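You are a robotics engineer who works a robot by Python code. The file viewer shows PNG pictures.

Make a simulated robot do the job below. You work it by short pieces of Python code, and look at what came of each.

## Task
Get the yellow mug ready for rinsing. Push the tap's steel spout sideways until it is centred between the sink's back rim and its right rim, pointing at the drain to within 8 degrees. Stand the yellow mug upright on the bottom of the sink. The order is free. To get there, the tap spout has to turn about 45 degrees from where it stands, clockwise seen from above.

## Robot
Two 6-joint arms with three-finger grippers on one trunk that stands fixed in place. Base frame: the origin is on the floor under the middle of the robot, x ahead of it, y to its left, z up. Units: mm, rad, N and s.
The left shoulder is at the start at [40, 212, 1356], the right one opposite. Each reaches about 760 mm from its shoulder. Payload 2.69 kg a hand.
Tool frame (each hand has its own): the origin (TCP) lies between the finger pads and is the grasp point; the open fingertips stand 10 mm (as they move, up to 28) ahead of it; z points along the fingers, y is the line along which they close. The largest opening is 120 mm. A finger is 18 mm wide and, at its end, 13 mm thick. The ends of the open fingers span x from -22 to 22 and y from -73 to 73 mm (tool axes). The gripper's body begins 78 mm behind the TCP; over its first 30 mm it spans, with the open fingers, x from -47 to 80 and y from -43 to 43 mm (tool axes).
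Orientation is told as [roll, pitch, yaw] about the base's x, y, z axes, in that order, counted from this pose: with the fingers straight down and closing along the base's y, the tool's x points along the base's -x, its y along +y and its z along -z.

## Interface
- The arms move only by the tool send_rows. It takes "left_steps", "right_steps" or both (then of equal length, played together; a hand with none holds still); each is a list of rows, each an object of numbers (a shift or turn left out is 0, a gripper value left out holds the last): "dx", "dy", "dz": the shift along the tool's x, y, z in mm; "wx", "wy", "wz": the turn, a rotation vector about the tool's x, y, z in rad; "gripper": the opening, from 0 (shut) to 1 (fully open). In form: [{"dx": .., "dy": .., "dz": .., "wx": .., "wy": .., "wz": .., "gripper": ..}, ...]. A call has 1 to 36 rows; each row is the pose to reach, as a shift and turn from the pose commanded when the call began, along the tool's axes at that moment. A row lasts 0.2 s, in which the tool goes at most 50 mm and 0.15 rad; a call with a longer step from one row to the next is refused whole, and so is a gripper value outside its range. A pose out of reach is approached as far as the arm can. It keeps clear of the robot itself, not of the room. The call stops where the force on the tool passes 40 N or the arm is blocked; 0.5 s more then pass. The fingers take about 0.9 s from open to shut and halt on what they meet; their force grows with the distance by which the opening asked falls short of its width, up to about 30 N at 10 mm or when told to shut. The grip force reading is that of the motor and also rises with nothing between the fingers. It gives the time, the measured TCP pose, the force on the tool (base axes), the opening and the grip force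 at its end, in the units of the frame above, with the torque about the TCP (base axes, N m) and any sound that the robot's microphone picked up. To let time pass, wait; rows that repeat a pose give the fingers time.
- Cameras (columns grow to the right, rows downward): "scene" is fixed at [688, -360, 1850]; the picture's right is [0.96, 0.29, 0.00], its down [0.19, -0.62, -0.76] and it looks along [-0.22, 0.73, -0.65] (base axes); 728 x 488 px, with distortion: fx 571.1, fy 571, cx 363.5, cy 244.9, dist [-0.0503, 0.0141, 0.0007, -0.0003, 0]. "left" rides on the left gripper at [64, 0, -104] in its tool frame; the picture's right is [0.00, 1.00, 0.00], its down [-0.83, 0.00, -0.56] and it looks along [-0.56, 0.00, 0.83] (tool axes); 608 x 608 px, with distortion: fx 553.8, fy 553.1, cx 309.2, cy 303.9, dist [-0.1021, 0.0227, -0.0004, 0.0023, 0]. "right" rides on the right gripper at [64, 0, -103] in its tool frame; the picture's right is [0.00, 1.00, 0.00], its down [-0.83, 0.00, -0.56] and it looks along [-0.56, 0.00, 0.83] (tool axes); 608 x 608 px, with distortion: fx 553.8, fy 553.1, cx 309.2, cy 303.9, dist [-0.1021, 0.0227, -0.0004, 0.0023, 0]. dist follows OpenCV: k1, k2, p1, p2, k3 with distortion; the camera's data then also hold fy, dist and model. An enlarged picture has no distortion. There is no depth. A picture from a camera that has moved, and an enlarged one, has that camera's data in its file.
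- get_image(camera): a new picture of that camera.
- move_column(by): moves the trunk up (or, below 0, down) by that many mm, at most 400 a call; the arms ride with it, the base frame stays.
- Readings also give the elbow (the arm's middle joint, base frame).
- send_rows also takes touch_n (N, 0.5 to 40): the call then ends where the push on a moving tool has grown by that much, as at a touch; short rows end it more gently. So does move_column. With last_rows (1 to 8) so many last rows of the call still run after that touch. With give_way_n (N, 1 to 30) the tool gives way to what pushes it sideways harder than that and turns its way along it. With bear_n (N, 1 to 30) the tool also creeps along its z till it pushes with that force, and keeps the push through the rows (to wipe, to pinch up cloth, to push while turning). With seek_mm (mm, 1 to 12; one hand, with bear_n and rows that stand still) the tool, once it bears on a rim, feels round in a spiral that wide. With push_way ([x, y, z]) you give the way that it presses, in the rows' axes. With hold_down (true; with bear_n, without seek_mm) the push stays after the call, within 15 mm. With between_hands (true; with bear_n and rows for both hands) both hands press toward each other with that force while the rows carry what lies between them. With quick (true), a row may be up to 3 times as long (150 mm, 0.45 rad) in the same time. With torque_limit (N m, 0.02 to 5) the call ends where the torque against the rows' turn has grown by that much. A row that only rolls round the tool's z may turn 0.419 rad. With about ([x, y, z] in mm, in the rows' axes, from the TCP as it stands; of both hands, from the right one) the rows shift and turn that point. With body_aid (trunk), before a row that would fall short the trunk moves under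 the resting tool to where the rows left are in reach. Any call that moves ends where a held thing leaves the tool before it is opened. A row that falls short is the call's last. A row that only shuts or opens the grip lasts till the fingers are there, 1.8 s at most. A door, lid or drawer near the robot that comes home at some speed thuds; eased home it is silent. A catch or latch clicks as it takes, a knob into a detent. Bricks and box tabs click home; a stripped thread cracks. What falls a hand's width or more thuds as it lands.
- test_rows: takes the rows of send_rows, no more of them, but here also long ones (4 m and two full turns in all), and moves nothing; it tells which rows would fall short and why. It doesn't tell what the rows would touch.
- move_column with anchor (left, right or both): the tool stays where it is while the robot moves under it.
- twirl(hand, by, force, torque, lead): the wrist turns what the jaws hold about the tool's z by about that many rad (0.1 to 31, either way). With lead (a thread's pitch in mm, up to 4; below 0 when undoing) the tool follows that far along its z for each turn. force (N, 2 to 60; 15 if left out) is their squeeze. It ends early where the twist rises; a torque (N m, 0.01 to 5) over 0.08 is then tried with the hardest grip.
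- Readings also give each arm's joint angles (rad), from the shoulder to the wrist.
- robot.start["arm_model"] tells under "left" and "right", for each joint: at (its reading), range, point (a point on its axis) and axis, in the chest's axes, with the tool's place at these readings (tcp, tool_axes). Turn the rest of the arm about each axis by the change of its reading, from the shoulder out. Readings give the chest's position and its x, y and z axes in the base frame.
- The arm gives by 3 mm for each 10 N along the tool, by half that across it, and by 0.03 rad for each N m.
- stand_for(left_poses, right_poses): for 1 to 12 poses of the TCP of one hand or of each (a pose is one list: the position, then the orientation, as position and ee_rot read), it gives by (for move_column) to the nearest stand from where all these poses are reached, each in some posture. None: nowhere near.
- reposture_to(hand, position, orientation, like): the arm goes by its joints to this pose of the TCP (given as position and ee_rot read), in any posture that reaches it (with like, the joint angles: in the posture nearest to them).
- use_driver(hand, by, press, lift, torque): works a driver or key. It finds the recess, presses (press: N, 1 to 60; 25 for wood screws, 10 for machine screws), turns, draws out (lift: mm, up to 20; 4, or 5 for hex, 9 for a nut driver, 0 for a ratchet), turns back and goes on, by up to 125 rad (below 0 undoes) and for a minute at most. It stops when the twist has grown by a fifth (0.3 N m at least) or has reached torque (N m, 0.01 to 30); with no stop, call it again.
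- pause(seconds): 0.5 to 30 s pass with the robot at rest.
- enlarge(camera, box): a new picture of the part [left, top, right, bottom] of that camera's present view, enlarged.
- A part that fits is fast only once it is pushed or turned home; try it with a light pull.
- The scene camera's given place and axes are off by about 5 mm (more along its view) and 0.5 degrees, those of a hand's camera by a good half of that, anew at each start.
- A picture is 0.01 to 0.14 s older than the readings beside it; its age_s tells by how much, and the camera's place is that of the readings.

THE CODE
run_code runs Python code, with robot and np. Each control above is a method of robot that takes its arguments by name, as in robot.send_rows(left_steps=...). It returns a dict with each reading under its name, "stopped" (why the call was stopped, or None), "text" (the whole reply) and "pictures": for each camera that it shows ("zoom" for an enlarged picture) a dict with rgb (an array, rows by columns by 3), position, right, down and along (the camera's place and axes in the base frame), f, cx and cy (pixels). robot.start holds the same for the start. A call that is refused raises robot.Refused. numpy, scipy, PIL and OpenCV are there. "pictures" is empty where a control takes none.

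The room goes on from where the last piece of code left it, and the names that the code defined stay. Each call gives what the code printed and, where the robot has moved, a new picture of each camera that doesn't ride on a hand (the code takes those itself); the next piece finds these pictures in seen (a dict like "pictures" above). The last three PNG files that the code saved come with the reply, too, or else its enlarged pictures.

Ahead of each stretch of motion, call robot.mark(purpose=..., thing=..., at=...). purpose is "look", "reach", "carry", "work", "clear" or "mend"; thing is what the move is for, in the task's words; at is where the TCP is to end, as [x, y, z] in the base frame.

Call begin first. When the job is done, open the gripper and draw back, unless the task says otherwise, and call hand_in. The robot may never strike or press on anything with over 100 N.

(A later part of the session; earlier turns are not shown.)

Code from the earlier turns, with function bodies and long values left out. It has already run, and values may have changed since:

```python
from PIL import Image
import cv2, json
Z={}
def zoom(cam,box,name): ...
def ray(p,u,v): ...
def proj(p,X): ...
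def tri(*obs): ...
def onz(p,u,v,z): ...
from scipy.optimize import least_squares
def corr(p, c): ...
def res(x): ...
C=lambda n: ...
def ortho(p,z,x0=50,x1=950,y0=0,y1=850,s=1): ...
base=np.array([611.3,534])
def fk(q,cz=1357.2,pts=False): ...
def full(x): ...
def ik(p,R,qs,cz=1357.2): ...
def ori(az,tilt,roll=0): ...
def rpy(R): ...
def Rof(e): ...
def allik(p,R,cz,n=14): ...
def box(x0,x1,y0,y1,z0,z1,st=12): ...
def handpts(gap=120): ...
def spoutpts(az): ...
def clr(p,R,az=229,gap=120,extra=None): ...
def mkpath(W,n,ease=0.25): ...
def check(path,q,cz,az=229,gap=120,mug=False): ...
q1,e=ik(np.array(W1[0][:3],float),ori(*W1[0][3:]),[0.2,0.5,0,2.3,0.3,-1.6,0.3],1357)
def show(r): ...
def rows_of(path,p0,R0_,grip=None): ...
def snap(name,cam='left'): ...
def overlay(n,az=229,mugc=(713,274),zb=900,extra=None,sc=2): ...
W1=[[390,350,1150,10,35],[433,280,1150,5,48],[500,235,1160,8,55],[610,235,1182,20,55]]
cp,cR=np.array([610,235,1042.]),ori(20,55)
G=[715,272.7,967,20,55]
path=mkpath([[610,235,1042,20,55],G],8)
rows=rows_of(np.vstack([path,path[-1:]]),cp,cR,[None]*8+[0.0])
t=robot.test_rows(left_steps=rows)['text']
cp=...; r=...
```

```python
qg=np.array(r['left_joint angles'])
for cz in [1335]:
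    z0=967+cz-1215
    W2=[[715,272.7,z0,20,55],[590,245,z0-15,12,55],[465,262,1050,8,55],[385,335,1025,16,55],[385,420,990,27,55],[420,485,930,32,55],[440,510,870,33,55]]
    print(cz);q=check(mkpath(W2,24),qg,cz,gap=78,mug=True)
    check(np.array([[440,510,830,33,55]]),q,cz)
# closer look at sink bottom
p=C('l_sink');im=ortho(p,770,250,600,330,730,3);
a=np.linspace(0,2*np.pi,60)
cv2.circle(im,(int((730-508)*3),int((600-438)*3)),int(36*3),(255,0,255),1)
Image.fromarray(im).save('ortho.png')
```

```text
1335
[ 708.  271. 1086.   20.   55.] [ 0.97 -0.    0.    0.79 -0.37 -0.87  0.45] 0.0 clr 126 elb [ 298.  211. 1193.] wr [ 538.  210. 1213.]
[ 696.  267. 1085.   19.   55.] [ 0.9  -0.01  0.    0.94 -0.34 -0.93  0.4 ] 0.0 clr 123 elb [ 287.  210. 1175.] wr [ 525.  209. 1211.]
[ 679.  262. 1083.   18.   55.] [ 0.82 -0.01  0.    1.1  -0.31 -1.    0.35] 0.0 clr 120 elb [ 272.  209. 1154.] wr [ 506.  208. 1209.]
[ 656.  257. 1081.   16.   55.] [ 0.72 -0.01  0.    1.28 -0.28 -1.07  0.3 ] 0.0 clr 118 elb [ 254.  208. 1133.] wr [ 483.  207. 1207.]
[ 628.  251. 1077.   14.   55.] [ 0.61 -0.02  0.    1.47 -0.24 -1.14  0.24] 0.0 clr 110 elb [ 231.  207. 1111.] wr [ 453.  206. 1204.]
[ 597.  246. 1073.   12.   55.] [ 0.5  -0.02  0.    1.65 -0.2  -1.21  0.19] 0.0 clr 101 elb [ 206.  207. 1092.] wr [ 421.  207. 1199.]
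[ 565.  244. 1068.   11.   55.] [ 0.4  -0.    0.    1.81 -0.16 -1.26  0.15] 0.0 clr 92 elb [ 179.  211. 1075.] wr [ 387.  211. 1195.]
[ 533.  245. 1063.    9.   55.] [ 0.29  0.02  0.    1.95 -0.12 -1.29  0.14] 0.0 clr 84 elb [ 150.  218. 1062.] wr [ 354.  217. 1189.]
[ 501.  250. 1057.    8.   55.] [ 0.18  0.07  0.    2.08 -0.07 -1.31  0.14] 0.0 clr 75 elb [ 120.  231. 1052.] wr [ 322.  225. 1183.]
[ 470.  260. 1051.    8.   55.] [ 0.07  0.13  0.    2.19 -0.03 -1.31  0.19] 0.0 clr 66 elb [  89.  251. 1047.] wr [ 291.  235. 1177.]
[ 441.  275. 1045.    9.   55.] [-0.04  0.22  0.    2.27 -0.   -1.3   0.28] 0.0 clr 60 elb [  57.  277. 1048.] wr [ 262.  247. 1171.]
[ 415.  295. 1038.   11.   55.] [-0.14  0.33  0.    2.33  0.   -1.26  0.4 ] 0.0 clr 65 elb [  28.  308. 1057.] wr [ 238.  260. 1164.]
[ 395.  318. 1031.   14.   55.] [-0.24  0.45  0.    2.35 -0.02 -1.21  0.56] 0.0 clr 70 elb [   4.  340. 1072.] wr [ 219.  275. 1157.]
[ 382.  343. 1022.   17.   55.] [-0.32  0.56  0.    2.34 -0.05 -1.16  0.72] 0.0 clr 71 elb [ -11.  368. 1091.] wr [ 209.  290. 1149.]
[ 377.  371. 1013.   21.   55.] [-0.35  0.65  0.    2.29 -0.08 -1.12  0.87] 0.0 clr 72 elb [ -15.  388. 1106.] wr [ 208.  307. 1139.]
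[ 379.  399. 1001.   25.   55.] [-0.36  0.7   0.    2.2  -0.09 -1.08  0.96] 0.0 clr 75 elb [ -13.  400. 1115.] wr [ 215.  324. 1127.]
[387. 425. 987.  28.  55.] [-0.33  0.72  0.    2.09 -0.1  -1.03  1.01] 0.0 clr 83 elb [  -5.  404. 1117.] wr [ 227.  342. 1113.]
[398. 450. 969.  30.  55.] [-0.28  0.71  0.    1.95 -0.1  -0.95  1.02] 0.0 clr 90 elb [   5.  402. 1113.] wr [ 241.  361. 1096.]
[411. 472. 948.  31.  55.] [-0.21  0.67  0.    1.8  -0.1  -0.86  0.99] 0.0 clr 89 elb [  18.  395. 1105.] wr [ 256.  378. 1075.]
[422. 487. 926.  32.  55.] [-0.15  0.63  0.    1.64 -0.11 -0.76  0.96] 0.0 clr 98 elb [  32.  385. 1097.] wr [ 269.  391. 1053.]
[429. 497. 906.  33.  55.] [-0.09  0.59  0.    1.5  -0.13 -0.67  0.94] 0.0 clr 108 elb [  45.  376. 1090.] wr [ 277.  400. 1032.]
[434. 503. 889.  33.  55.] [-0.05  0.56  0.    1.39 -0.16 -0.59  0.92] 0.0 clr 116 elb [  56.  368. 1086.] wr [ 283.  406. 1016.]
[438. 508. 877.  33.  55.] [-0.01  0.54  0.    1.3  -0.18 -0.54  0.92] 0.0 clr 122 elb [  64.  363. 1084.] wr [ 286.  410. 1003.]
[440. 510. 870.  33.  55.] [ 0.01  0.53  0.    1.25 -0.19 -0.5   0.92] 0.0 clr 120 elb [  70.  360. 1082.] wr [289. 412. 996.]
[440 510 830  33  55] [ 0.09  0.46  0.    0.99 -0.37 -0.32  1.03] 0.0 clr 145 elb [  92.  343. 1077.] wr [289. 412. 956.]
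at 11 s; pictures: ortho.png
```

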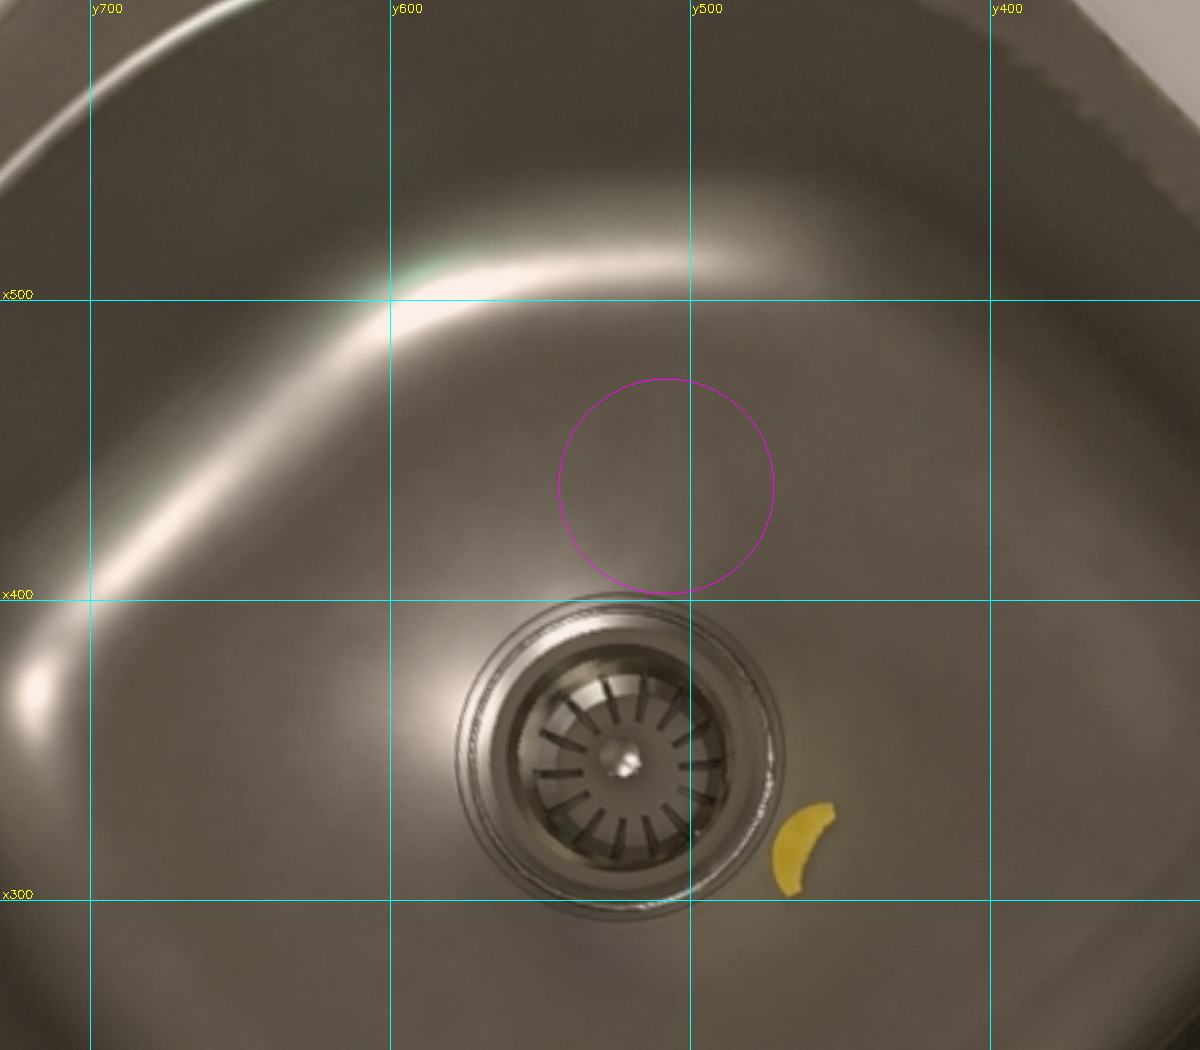

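```python
robot.mark(purpose='carry',thing='yellow mug',at=[441,510,833])
r=robot.move_column(by=120);show(r)
snap('l5')
cp=cp+[0,0,120]
m=lambda n:((Z[n]['rgb'][:,:,0].astype(int)-Z[n]['rgb'][:,:,2])>0.6*Z[n]['rgb'][:,:,0])&(Z[n]['rgb'][:,:,0]>20)
iou=(m('l4')&m('l5')).sum()/(m('l4')|m('l5')).sum();print('mug overlap',iou)
W2=[[715,272.7,1087,20,55],[590,245,1072,12,55],[465,262,1050,8,55],[385,335,1025,16,55],[385,420,990,27,55],[422,487,930,32,55],[441,510,855,33,55]]
rows=rows_of(mkpath(W2,26),cp,cR)
t=robot.test_rows(left_steps=rows)['text'];print(t)
if r['stopped'] is None and iou>0.88 and r['left_finger_gap']>73 and 'every row' in t:
    r=robot.send_rows(left_steps=rows);show(r)
    cp,cR=np.array(W2[-1][:3],float),ori(33,55)
    snap('l6');zoom('scene',[200,200,480,420],'s_c')
```

```text
stopped None
time 12.7
left_position [717.1, 271.3, 1085.4]
left_ee_rot [0.002, -0.96, 0.348]
left_wrist_force [0.1, -0.2, -3.4]
left_wrist_torque [0.03, -0.04, 0.03]
left_finger_gap 76.3
left_finger_force 29.9
left_joint angles [1.028, -0.005, 0.0, 0.674, -0.405, -0.815, 0.492]
left_elbow [306.1, 210.4, 1207.0]
right_position [554.5, -213.0, 1116.1]
chest position [1.1, 1.0, 1335.3]
mug overlap 0.9672117794185996
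every row is in reach
stopped None
time 18.3
left_position [442.5, 509.8, 855.4]
left_ee_rot [0.0, -0.959, 0.573]
left_wrist_force [-0.4, 0.6, -2.9]
left_wrist_torque [0.0, -0.02, 0.03]
left_finger_gap 76.3
left_finger_force 30.2
left_joint angles [0.044, 0.499, 0.0, 1.154, -0.239, -0.436, 0.935]
left_elbow [81.3, 351.2, 1079.1]
right_position [554.3, -210.5, 1117.2]
chest position [0.9, 1.4, 1335.1]
s_c (485, 728, 3) {'position': array([ 688., -360., 1850.]), 'right': array([0.957, 0.289, 0.   ]), 'down': array([ 0.187, -0.62 , -0.762]), 'along': array([-0.221,  0.73 , -0.647]), 'f': 1250.6, 'cx': 415.9, 'cy': 98.8, 'age_s': 0.021}
at 18 s; pictures: scene, l5.png, l6.png, s_c.png
```

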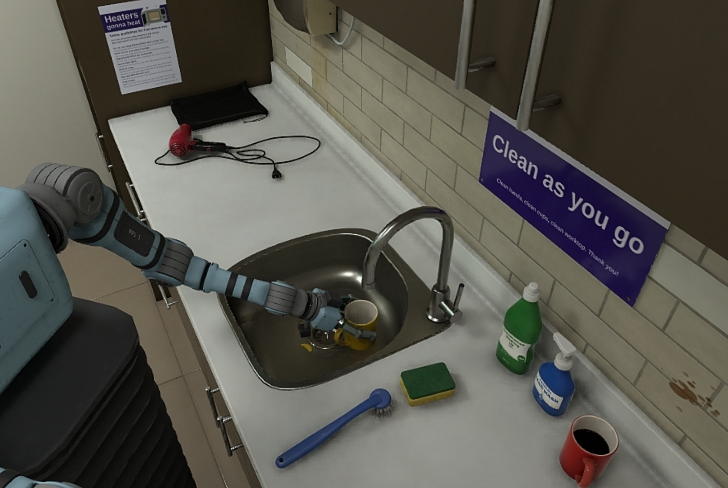

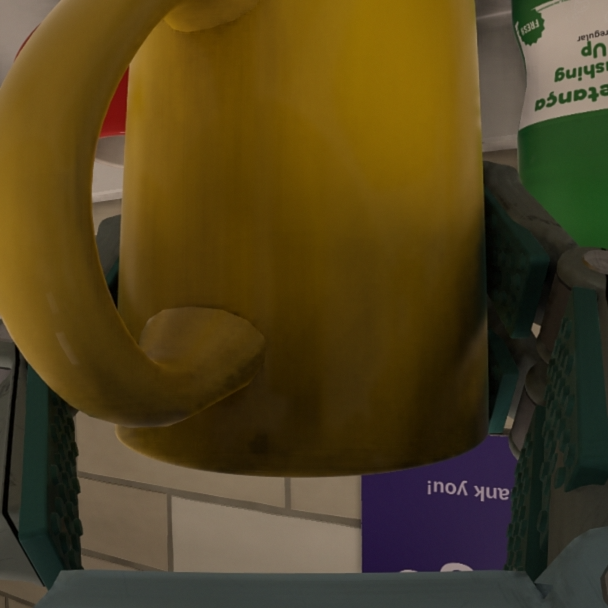

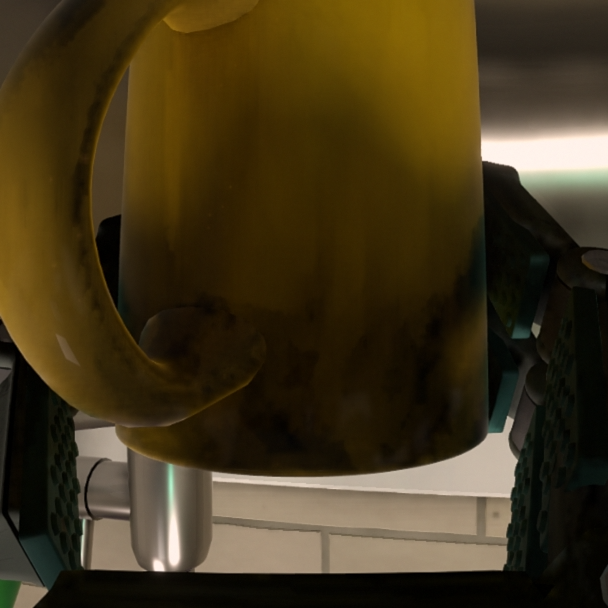

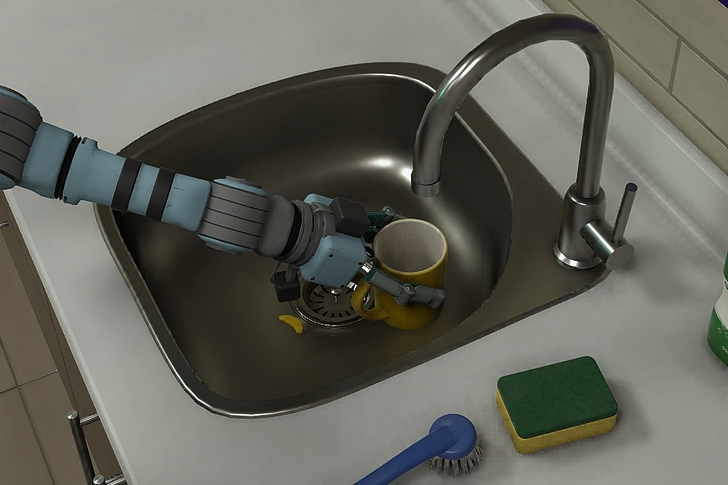

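```python
robot.mark(purpose='carry',thing='yellow mug',at=[441,510,833])
zs=[850,845,841,838]+list(np.arange(836,819,-2))
path=np.array([[441,510,z,33,55] for z in zs],float)
r=robot.send_rows(left_steps=rows_of(path,cp,cR),touch_n=3);show(r)
snap('l7');zoom('scene',[280,260,420,380],'s_d')
```

```text
stopped stopped in row 8 (left hand): the force on the tool changed by as much as was asked; the commanded pose now lies on the row's line, as far along as the tool got
time 20.4
left_position [442.2, 510.9, 834.6]
left_ee_rot [-0.002, -0.959, 0.573]
left_wrist_force [-0.6, -0.8, -2.4]
left_wrist_torque [0.01, -0.08, 0.01]
left_finger_gap 76.3
left_finger_force 29.9
left_joint angles [0.086, 0.469, 0.0, 1.021, -0.33, -0.342, 0.997]
left_elbow [90.5, 345.5, 1074.7]
right_position [554.2, -210.6, 1117.2]
chest position [0.8, 1.4, 1335.1]
s_d (485, 728, 3) {'position': array([ 688., -360., 1850.]), 'right': array([0.957, 0.289, 0.   ]), 'down': array([ 0.187, -0.62 , -0.762]), 'along': array([-0.221,  0.73 , -0.647]), 'f': 2302.5, 'cx': 418.6, 'cy': -61.2, 'age_s': 0.045}
at 20 s; pictures: scene, l7.png, s_d.png
```

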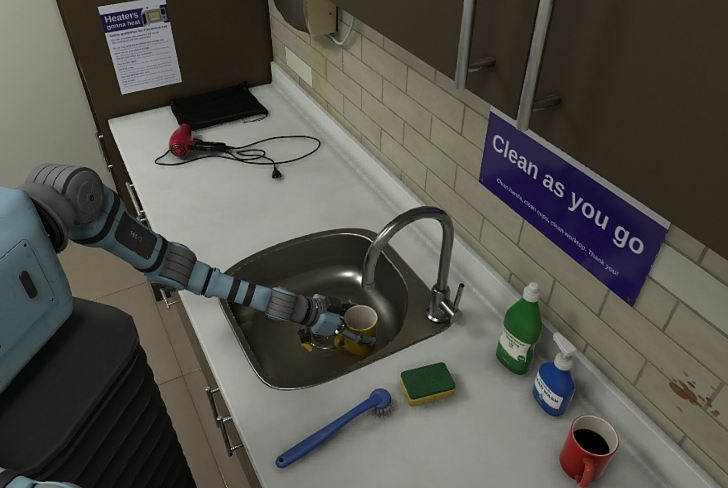

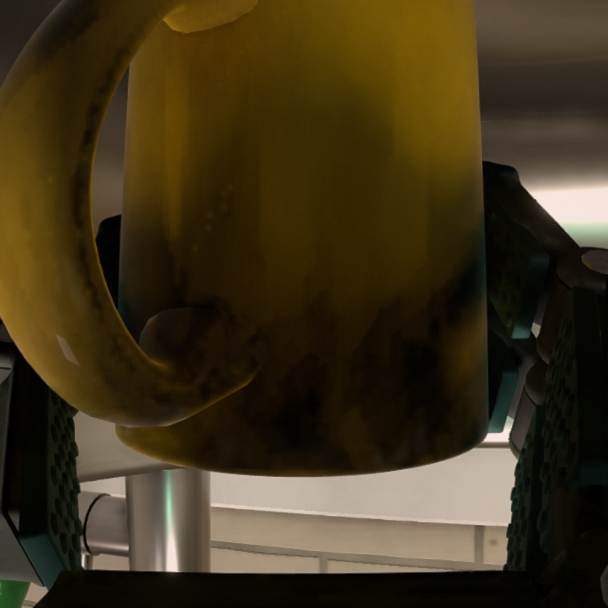

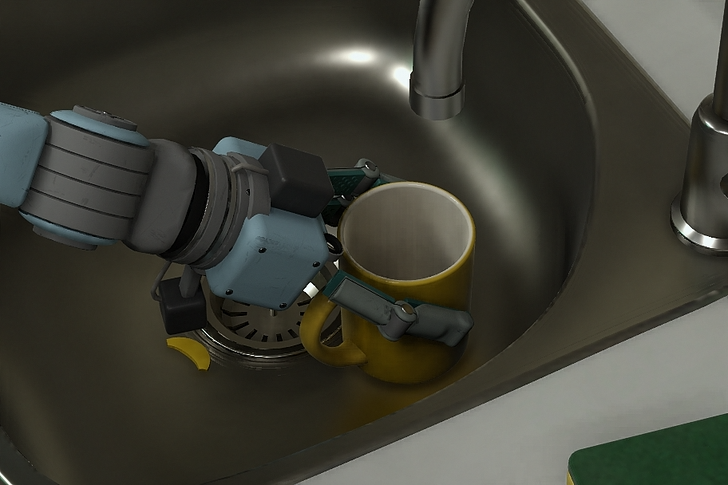

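```python
qd=np.array(r['left_joint angles'])
W3=[[441,510,834,33,55],[408,489,875,33,55],[385,462,935,32,55],[400,390,1020,29,54],[455,340,1090,29,52],[505,349,1122,32,52]]
p3=mkpath(W3,18)
q=check(p3[:8],qd,1335,gap=105);q=check(p3[8:],q,1335,gap=0)
def pushpose(a,az,off=25,tilt=52,z=1122,fw=4):
    c=base+188*np.array([np.cos(np.radians(a)),np.sin(np.radians(a))]);f=np.array([np.cos(np.radians(az)),np.sin(np.radians(az))]);l=np.array([-f[1],f[0]])
    return np.r_[c-off*l-fw*f,z,az,tilt]
for a,az in zip(np.linspace(229,182,6),np.linspace(32,24,6)): q=check([pushpose(a,az)],q,1335,az=a,gap=0)
```

```text
[437. 507. 839.  33.  55.] [ 0.05  0.48  0.    1.08 -0.32 -0.38  1.  ] 0.0 clr 141 elb [  81.  346. 1076.] wr [285. 409. 965.]
[428. 502. 848.  33.  55.] [-0.01  0.49  0.    1.19 -0.3  -0.44  1.  ] 0.0 clr 146 elb [  66.  350. 1076.] wr [277. 404. 974.]
[417. 495. 862.  33.  55.] [-0.08  0.51  0.    1.34 -0.27 -0.52  1.01] 0.0 clr 145 elb [  47.  356. 1078.] wr [266. 397. 988.]
[404. 486. 882.  33.  55.] [-0.17  0.55  0.    1.5  -0.25 -0.62  1.03] 0.0 clr 139 elb [  25.  365. 1084.] wr [ 252.  388. 1008.]
[393. 476. 905.  33.  55.] [-0.24  0.6   0.    1.67 -0.22 -0.73  1.06] 0.0 clr 128 elb [   9.  376. 1093.] wr [ 241.  379. 1032.]
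[386. 465. 929.  32.  55.] [-0.3   0.64  0.    1.81 -0.19 -0.82  1.07] 0.0 clr 118 elb [  -2.  387. 1102.] wr [ 233.  369. 1056.]
[383. 451. 952.  31.  55.] [-0.32  0.67  0.    1.93 -0.17 -0.92  1.06] 0.0 clr 109 elb [  -6.  394. 1108.] wr [ 229.  357. 1078.]
[384. 435. 973.  31.  55.] [-0.32  0.67  0.    2.04 -0.14 -1.02  1.03] 0.0 clr 102 elb [  -5.  394. 1108.] wr [ 229.  343. 1100.]
[389. 417. 993.  30.  55.] [-0.28  0.65  0.    2.13 -0.12 -1.12  0.96] 0.0 clr 99 elb [   1.  389. 1103.] wr [ 233.  327. 1121.]
[ 396.  397. 1012.   29.   54.] [-0.22  0.59  0.    2.2  -0.1  -1.23  0.87] 0.0 clr 84 elb [  14.  376. 1092.] wr [ 240.  310. 1141.]
[ 406.  378. 1032.   29.   54.] [-0.13  0.52  0.    2.25 -0.09 -1.35  0.76] 0.0 clr 61 elb [  34.  357. 1079.] wr [ 251.  293. 1163.]
[ 419.  361. 1052.   28.   53.] [-0.02  0.42  0.    2.27 -0.11 -1.47  0.65] 0.0 clr 40 elb [  61.  333. 1067.] wr [ 264.  278. 1184.]
[ 434.  348. 1070.   28.   52.] [ 0.09  0.34  0.    2.27 -0.13 -1.57  0.55] 0.0 clr 24 elb [  92.  309. 1062.] wr [ 280.  265. 1205.]
[ 452.  340. 1088.   29.   52.] [ 0.2   0.27  0.    2.24 -0.17 -1.64  0.48] 0.0 clr 11 elb [ 123.  290. 1064.] wr [ 300.  257. 1223.]
[ 472.  340. 1102.   30.   52.] [ 0.3   0.24  0.    2.17 -0.2  -1.67  0.44] 0.0 clr 8 elb [ 150.  281. 1071.] wr [ 321.  254. 1238.]
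[ 488.  344. 1112.   31.   52.] [ 0.37  0.22  0.    2.11 -0.21 -1.68  0.43] 0.0 clr 12 elb [ 169.  277. 1079.] wr [ 339.  255. 1248.]
[ 499.  347. 1118.   32.   52.] [ 0.42  0.22  0.    2.06 -0.22 -1.68  0.43] 0.0 clr 15 elb [ 181.  275. 1085.] wr [ 351.  256. 1254.]
[ 505.  349. 1122.   32.   52.] [ 0.44  0.22  0.    2.03 -0.23 -1.68  0.43] 0.0 clr 17 elb [ 188.  275. 1088.] wr [ 358.  257. 1258.]
[ 498.  369. 1122.   32.   52.] [ 0.42  0.32  0.    2.05 -0.14 -1.68  0.48] 0.0 clr -3 elb [ 178.  304. 1092.] wr [ 350.  277. 1258.]
[ 476.  391. 1122.   30.   52.] [ 0.33  0.5   0.    2.13  0.04 -1.67  0.58] 0.0 clr -4 elb [ 150.  352. 1101.] wr [ 326.  303. 1258.]
[ 457.  416. 1122.   29.   52.] [ 0.23  0.72  0.    2.17  0.22 -1.59  0.73] 0.0 clr -4 elb [ 117.  406. 1128.] wr [ 305.  332. 1258.]
[ 443.  443. 1122.   27.   52.] [ 0.09  0.99  0.    2.17  0.38 -1.42  0.91] 0.0 clr -4 elb [  82.  457. 1177.] wr [ 289.  364. 1258.]
[ 434.  473. 1122.   26.   52.] [-0.13  1.32  0.    2.12  0.49 -1.13  1.16] 0.0 clr -4 elb [  58.  496. 1261.] wr [ 278.  398. 1258.]
[ 430.  503. 1122.   24.   52.] [-0.31  1.57  0.    2.03  0.5  -0.9   1.37] 9.7 clr -4 elb [  66.  505. 1327.] wr [ 282.  425. 1257.]
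at 20 s; pictures: none, as the robot has not moved
```

```python
pre=pushpose(229,38,off=45);print(pre)
W3=[[441,510,834,33,55],[408,489,875,33,55],[388,460,935,33,55],[402,380,1020,34,54],[455,330,1090,36,52],list(pre)]
p3=mkpath(W3,18)
q=check(p3[:8],qd,1335,gap=105);q=check(p3[8:],q,1335,gap=0)
for a,az in zip(np.linspace(229,180,7),np.linspace(38,39,7)): q=check([pushpose(a,az)],q,1335,az=a,gap=0)
```

```text
[ 512.514  354.191 1122.      38.      52.   ]
[436. 507. 839.  33.  55.] [ 0.05  0.48  0.    1.08 -0.32 -0.38  1.  ] 0.0 clr 141 elb [  81.  346. 1076.] wr [285. 409. 965.]
[428. 502. 848.  33.  55.] [-0.01  0.49  0.    1.2  -0.3  -0.44  1.  ] 0.0 clr 147 elb [  65.  351. 1076.] wr [276. 404. 975.]
[416. 495. 863.  33.  55.] [-0.09  0.52  0.    1.34 -0.27 -0.53  1.02] 0.0 clr 145 elb [  45.  357. 1079.] wr [265. 397. 989.]
[403. 485. 884.  33.  55.] [-0.17  0.55  0.    1.52 -0.25 -0.63  1.04] 0.0 clr 138 elb [  24.  366. 1084.] wr [ 252.  387. 1010.]
[394. 474. 908.  33.  55.] [-0.24  0.59  0.    1.68 -0.22 -0.75  1.05] 0.0 clr 125 elb [   9.  376. 1092.] wr [ 242.  376. 1035.]
[388. 461. 933.  33.  55.] [-0.28  0.62  0.    1.83 -0.2  -0.86  1.06] 0.0 clr 113 elb [   1.  383. 1099.] wr [ 237.  363. 1059.]
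[386. 446. 955.  33.  55.] [-0.29  0.63  0.    1.95 -0.19 -0.98  1.04] 0.0 clr 103 elb [  -2.  384. 1100.] wr [ 235.  347. 1082.]
[388. 427. 976.  33.  55.] [-0.27  0.6   0.    2.05 -0.18 -1.09  0.99] 0.0 clr 97 elb [   2.  377. 1094.] wr [ 237.  328. 1103.]
[392. 407. 995.  34.  55.] [-0.22  0.53  0.    2.14 -0.19 -1.21  0.91] 0.0 clr 95 elb [  11.  361. 1083.] wr [ 242.  308. 1123.]
[ 400.  386. 1015.   34.   54.] [-0.15  0.44  0.    2.2  -0.21 -1.33  0.8 ] 0.0 clr 80 elb [  28.  337. 1068.] wr [ 251.  286. 1144.]
[ 410.  365. 1035.   34.   54.] [-0.05  0.33  0.    2.24 -0.26 -1.45  0.68] 0.0 clr 58 elb [  53.  306. 1056.] wr [ 263.  265. 1166.]
[ 423.  347. 1055.   35.   53.] [ 0.05  0.21  0.    2.26 -0.32 -1.55  0.56] 0.0 clr 41 elb [  83.  274. 1050.] wr [ 278.  246. 1188.]
[ 439.  334. 1075.   35.   52.] [ 0.16  0.13  0.    2.24 -0.37 -1.62  0.47] 0.0 clr 27 elb [ 115.  249. 1053.] wr [ 296.  233. 1210.]
[ 458.  330. 1092.   36.   52.] [ 0.27  0.09  0.    2.19 -0.41 -1.67  0.43] 0.0 clr 17 elb [ 144.  238. 1061.] wr [ 317.  228. 1228.]
[ 478.  336. 1105.   37.   52.] [ 0.36  0.1   0.    2.11 -0.4  -1.68  0.43] 0.0 clr 11 elb [ 168.  242. 1072.] wr [ 339.  232. 1241.]
[ 494.  344. 1114.   37.   52.] [ 0.42  0.13  0.    2.04 -0.38 -1.68  0.44] 0.0 clr 14 elb [ 185.  249. 1081.] wr [ 357.  239. 1249.]
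[ 506.  350. 1119.   38.   52.] [ 0.47  0.15  0.    1.98 -0.37 -1.68  0.45] 0.0 clr 15 elb [ 195.  255. 1089.] wr [ 369.  244. 1255.]
[ 513.  354. 1122.   38.   52.] [ 0.49  0.16  0.    1.95 -0.36 -1.67  0.46] 0.0 clr 16 elb [ 201.  257. 1093.] wr [ 376.  247. 1258.]
[ 500.  370. 1122.   38.   52.] [ 0.46  0.24  0.    2.   -0.28 -1.7   0.49] 0.0 clr -4 elb [ 190.  281. 1092.] wr [ 363.  263. 1258.]
[ 481.  389. 1122.   38.   52.] [ 0.4   0.35  0.    2.07 -0.18 -1.73  0.55] 0.0 clr -4 elb [ 173.  313. 1093.] wr [ 345.  282. 1258.]
[ 465.  410. 1122.   38.   52.] [ 0.34  0.49  0.    2.12 -0.06 -1.73  0.65] 0.0 clr -4 elb [ 153.  350. 1101.] wr [ 329.  303. 1258.]
[ 453.  434. 1122.   38.   52.] [ 0.28  0.65  0.    2.13  0.07 -1.7   0.76] 0.0 clr -4 elb [ 131.  389. 1118.] wr [ 317.  326. 1258.]
[ 443.  459. 1122.   39.   52.] [ 0.21  0.81  0.    2.12  0.19 -1.62  0.88] 0.0 clr -4 elb [ 109.  424. 1143.] wr [ 308.  351. 1258.]
[ 438.  485. 1122.   39.   52.] [ 0.14  0.97  0.    2.08  0.3  -1.51  0.99] 0.0 clr -5 elb [  90.  453. 1174.] wr [ 302.  376. 1258.]
[ 436.  512. 1122.   39.   52.] [ 0.07  1.1   0.    2.02  0.38 -1.38  1.06] 0.0 clr -5 elb [  77.  474. 1205.] wr [ 301.  403. 1258.]
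at 20 s; pictures: none, as the robot has not moved
```

```python
robot.mark(purpose='clear',thing='yellow mug',at=[388,460,935])
cp=np.array([441,510,834.4])
r=robot.send_rows(left_steps=rows_of(np.array([[441,510,834,33,55.]]),cp,cR,[0.88]));show(r)
cp=np.array([441,510,834.])
snap('l8');zoom('scene',[280,260,420,380],'s_e')
```

```text
stopped None
time 20.9
left_position [442.4, 510.9, 834.5]
left_ee_rot [0.0, -0.96, 0.572]
left_wrist_force [0.2, -0.1, -0.3]
left_wrist_torque [0.02, 0.0, 0.02]
left_finger_gap 105.8
left_finger_force 0.1
left_joint angles [0.089, 0.469, 0.0, 1.014, -0.332, -0.339, 0.997]
left_elbow [90.3, 346.0, 1079.0]
right_position [553.9, -211.0, 1117.3]
chest position [0.9, 0.7, 1335.4]
s_e (485, 728, 3) {'position': array([ 688., -360., 1850.]), 'right': array([0.957, 0.289, 0.   ]), 'down': array([ 0.187, -0.62 , -0.762]), 'along': array([-0.221,  0.73 , -0.647]), 'f': 2302.5, 'cx': 418.6, 'cy': -61.2, 'age_s': 0.028}
at 21 s; pictures: scene, l8.png, s_e.png
```

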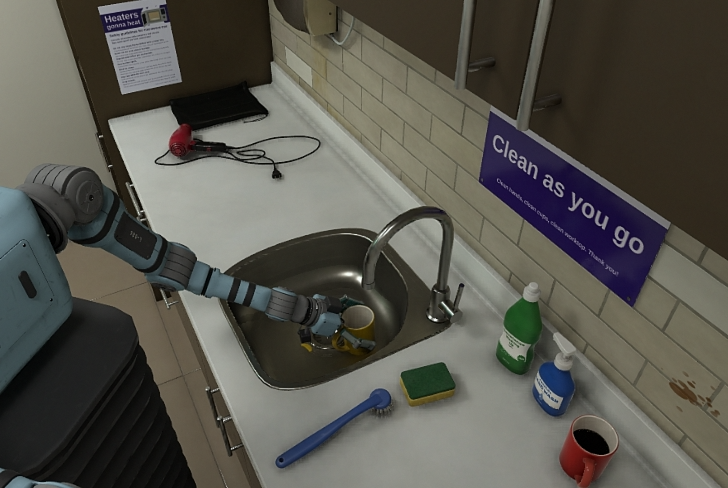

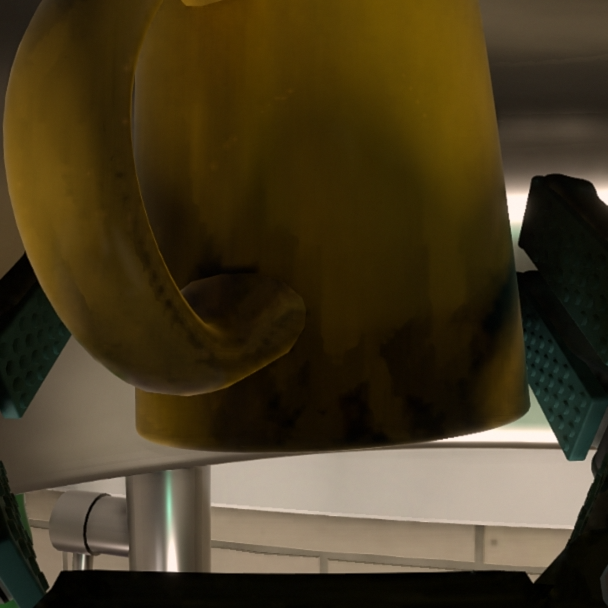

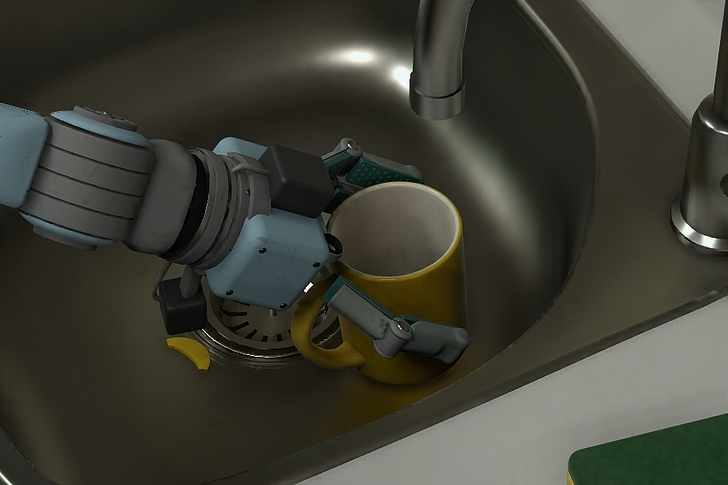

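```python
p=zoom('scene',[325,295,395,365],'s_f')
Image.fromarray((255*(p['rgb']/255.)**0.6).astype(np.uint8)).resize((1456,970),Image.LANCZOS).save('s_f.png')
a=np.hstack([Z['l7']['rgb'],Z['l8']['rgb']]);Image.fromarray((255*(a/255.)**0.55).astype(np.uint8)).save('cmp.png')
# axis from the two silhouette planes in the hand camera
def axis(n,L,Rr):
    c=C(n);N=[np.cross(ray(c,*e[0])[1],ray(c,*e[1])[1]) for e in (L,Rr)];N=[x/np.linalg.norm(x) for x in N]
    a=np.cross(*N);a/=np.linalg.norm(a);return a*np.sign(a[2])
a7=axis('l7',[(128,90),(119,420)],[(472,0),(488,425)]);a8=axis('l8',[(133,100),(135,420)],[(478,0),(529,395)])
print(a7,a8,np.degrees(np.arccos(a7@a8)))
print('rim before',tri((C('s_d'),407,232),(C('l7'),303,432)),'after',tri((C('s_e'),395,230),(C('l8'),333,413)))
# shading profile of the bottom, radially from the drain
import matplotlib
im=Z['l_sink']['rgb'].astype(np.float32).mean(2);im=cv2.GaussianBlur(im,(0,0),1.5)
pp=dict(C('l_sink'));g=np.log(im+1);pp['rgb']=np.repeat((127+127*np.sin(g*28))[:,:,None],3,2).astype(np.uint8)
Image.fromarray(ortho(pp,768,250,600,280,760,2.5)).save('ortho.png')
```

```text
s_f (485, 728, 3) {'position': array([ 688., -360., 1850.]), 'right': array([0.957, 0.289, 0.   ]), 'down': array([ 0.187, -0.62 , -0.762]), 'along': array([-0.221,  0.73 , -0.647]), 'f': 3942.8, 'cx': 388.0, 'cy': -345.9, 'age_s': 0.028}
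[-0.044 -0.031  0.999] [-0.136 -0.025  0.99 ] 5.348509591568774
rim before (array([439.7, 506.8, 867.7]), [0.4, 0.4]) after (array([431.9, 509.7, 863. ]), [0.2, 0.2])
Traceback (most recent call last):
  File "code24", line 13, in <module>
    import matplotlib
ModuleNotFoundError: No module named 'matplotlib'
at 21 s; pictures: s_f.png, cmp.png
```

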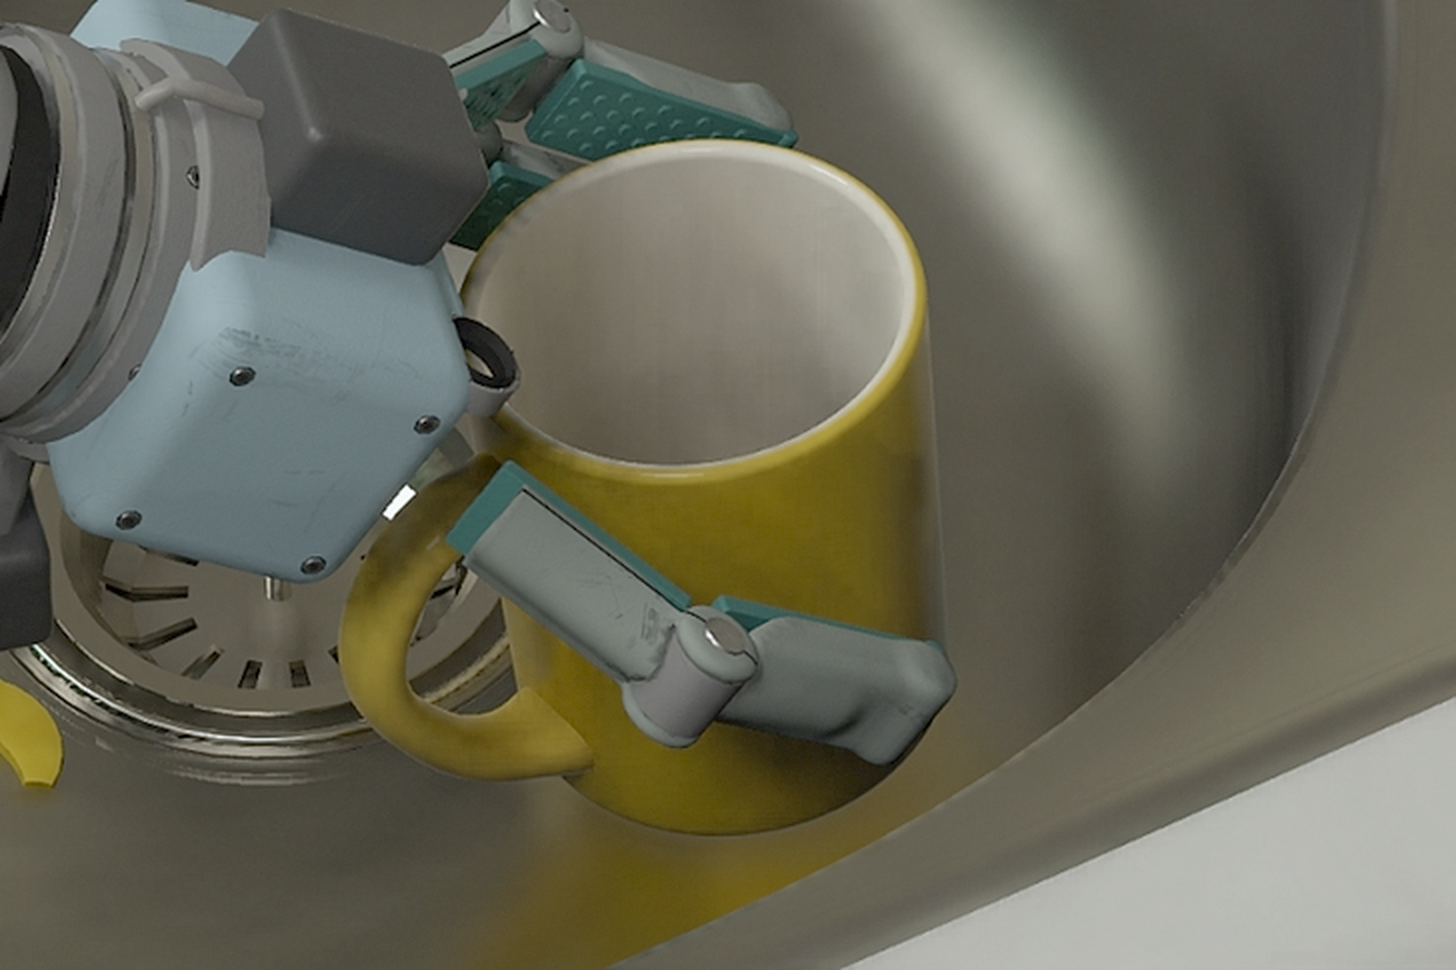

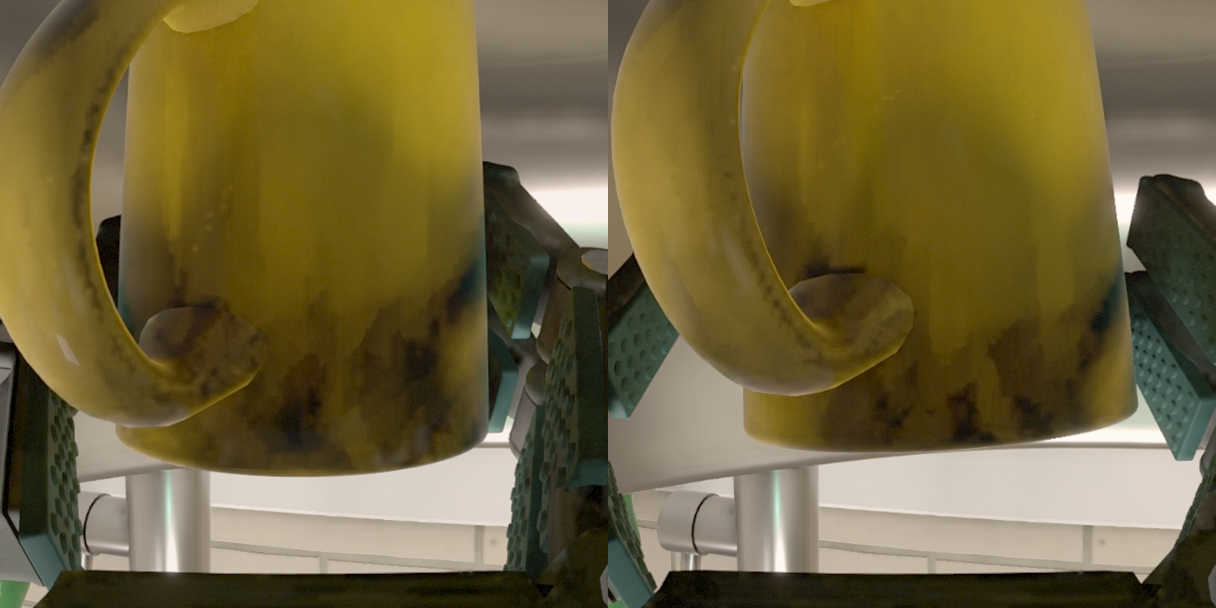

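```python
outs=[]
for n in ['l_sink','s_sink']:
    im=Z[n]['rgb'].astype(np.float32).mean(2);im=cv2.GaussianBlur(im,(0,0),1.5)
    pp=dict(C(n));g=np.clip((np.log(im+1)-2.9)/(5-2.9),0,1);pp['rgb']=cv2.applyColorMap((g*255).astype(np.uint8),cv2.COLORMAP_TURBO)[:,:,::-1].copy()
    outs.append(ortho(pp,768,120,600,280,780,1.7))
Image.fromarray(np.hstack(outs)).save('ortho.png')
# drain ring, fitted in both first views
def fitring(ptsS,ptsL):
    def f(x):
        return [np.linalg.norm(onz(C(n),u,v,x[2])[:2]-x[:2])-x[3] for n,ps in(('s_tap',ptsS),('l_drain',ptsL)) for u,v in ps]
    s=least_squares(f,[348,525,765,55]);return s.x,np.round(s.fun,1)
print(fitring([(135,402),(255,396),(195,351),(195,448)],[(135,300),(481,255),(330,97),(290,460)]))
```

```text
(array([349.026, 524.699, 763.986,  56.228]), array([-0.4, -1.1,  2.5,  2.7, -1.1, -0.6, -1.3, -0.7]))
at 21 s; pictures: ortho.png
```

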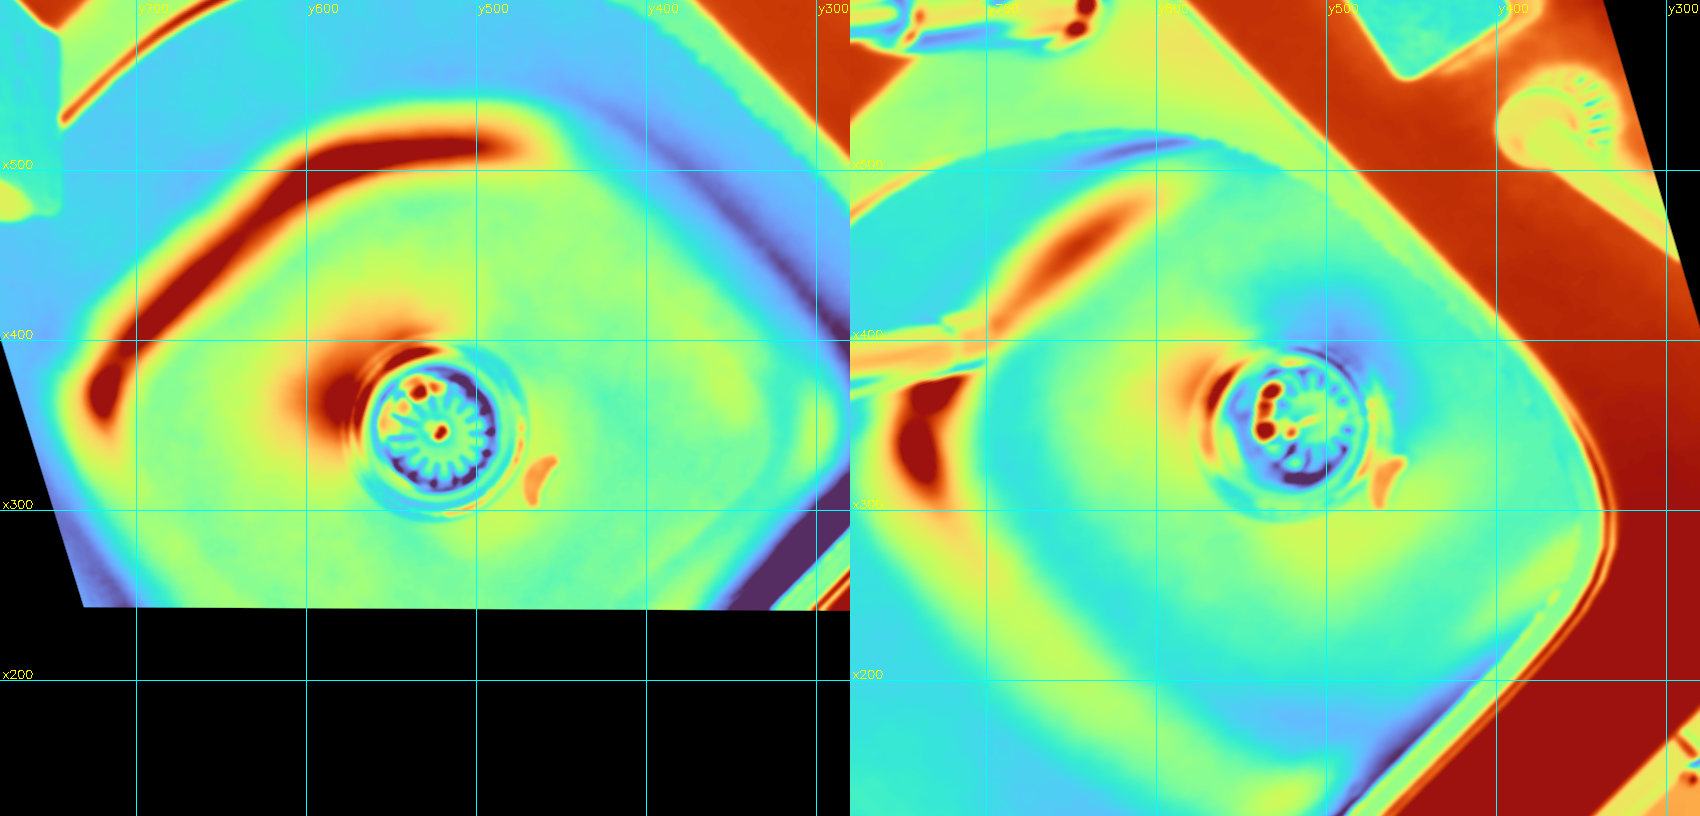

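```python
pre=pushpose(229,38,off=46)
W3=[[441,510,834,33,55],[408,490,876,33,55],[388,462,937,33,55],[403,378,1020,34,54],[458,323,1088,35,52],list(pre)]
p3=mkpath(W3,18)
print([round(clr(w[:3],ori(w[3],w[4]),229,g)) for w,g in zip(p3,[105]*9+[78]*3+[0]*6)])
grip=[None]*5+[0.7,0.5,0.3,0.1,0.0]+[None]*8
rows=rows_of(p3,cp,cR,grip)
t=robot.test_rows(left_steps=rows)['text'];print(t)
if 'every row' in t:
    robot.mark(purpose='reach',thing="tap's steel spout",at=[float(x) for x in pre[:3]])
    r=robot.send_rows(left_steps=rows);show(r)
    cp,cR=pre[:3].copy(),ori(*pre[3:])
    snap('l9');overlay('l9');zoom('scene',[290,185,490,365],'s_h')
```

```text
[141, 147, 145, 137, 124, 111, 102, 96, 90, 78, 69, 51, 30, 23, 17, 17, 17, 17]
every row is in reach
stopped None
time 24.9
left_position [514.8, 352.9, 1122.9]
left_ee_rot [0.001, -0.906, 0.658]
left_wrist_force [0.0, -0.5, -0.2]
left_wrist_torque [-0.01, -0.01, 0.03]
left_finger_gap 0.0
left_finger_force 21.5
left_joint angles [0.497, 0.147, 0.0, 1.95, -0.367, -1.669, 0.454]
left_elbow [202.7, 258.6, 1097.5]
right_position [554.0, -210.9, 1117.3]
chest position [1.0, 0.7, 1335.4]
s_h (485, 728, 3) {'position': array([ 688., -360., 1850.]), 'right': array([0.957, 0.289, 0.   ]), 'down': array([ 0.187, -0.62 , -0.762]), 'along': array([-0.221,  0.73 , -0.647]), 'f': 1533.2, 'cx': 292.2, 'cy': 161.4, 'age_s': 0.047}
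at 25 s; pictures: scene, l9.png, l9_o.png, s_h.png
```

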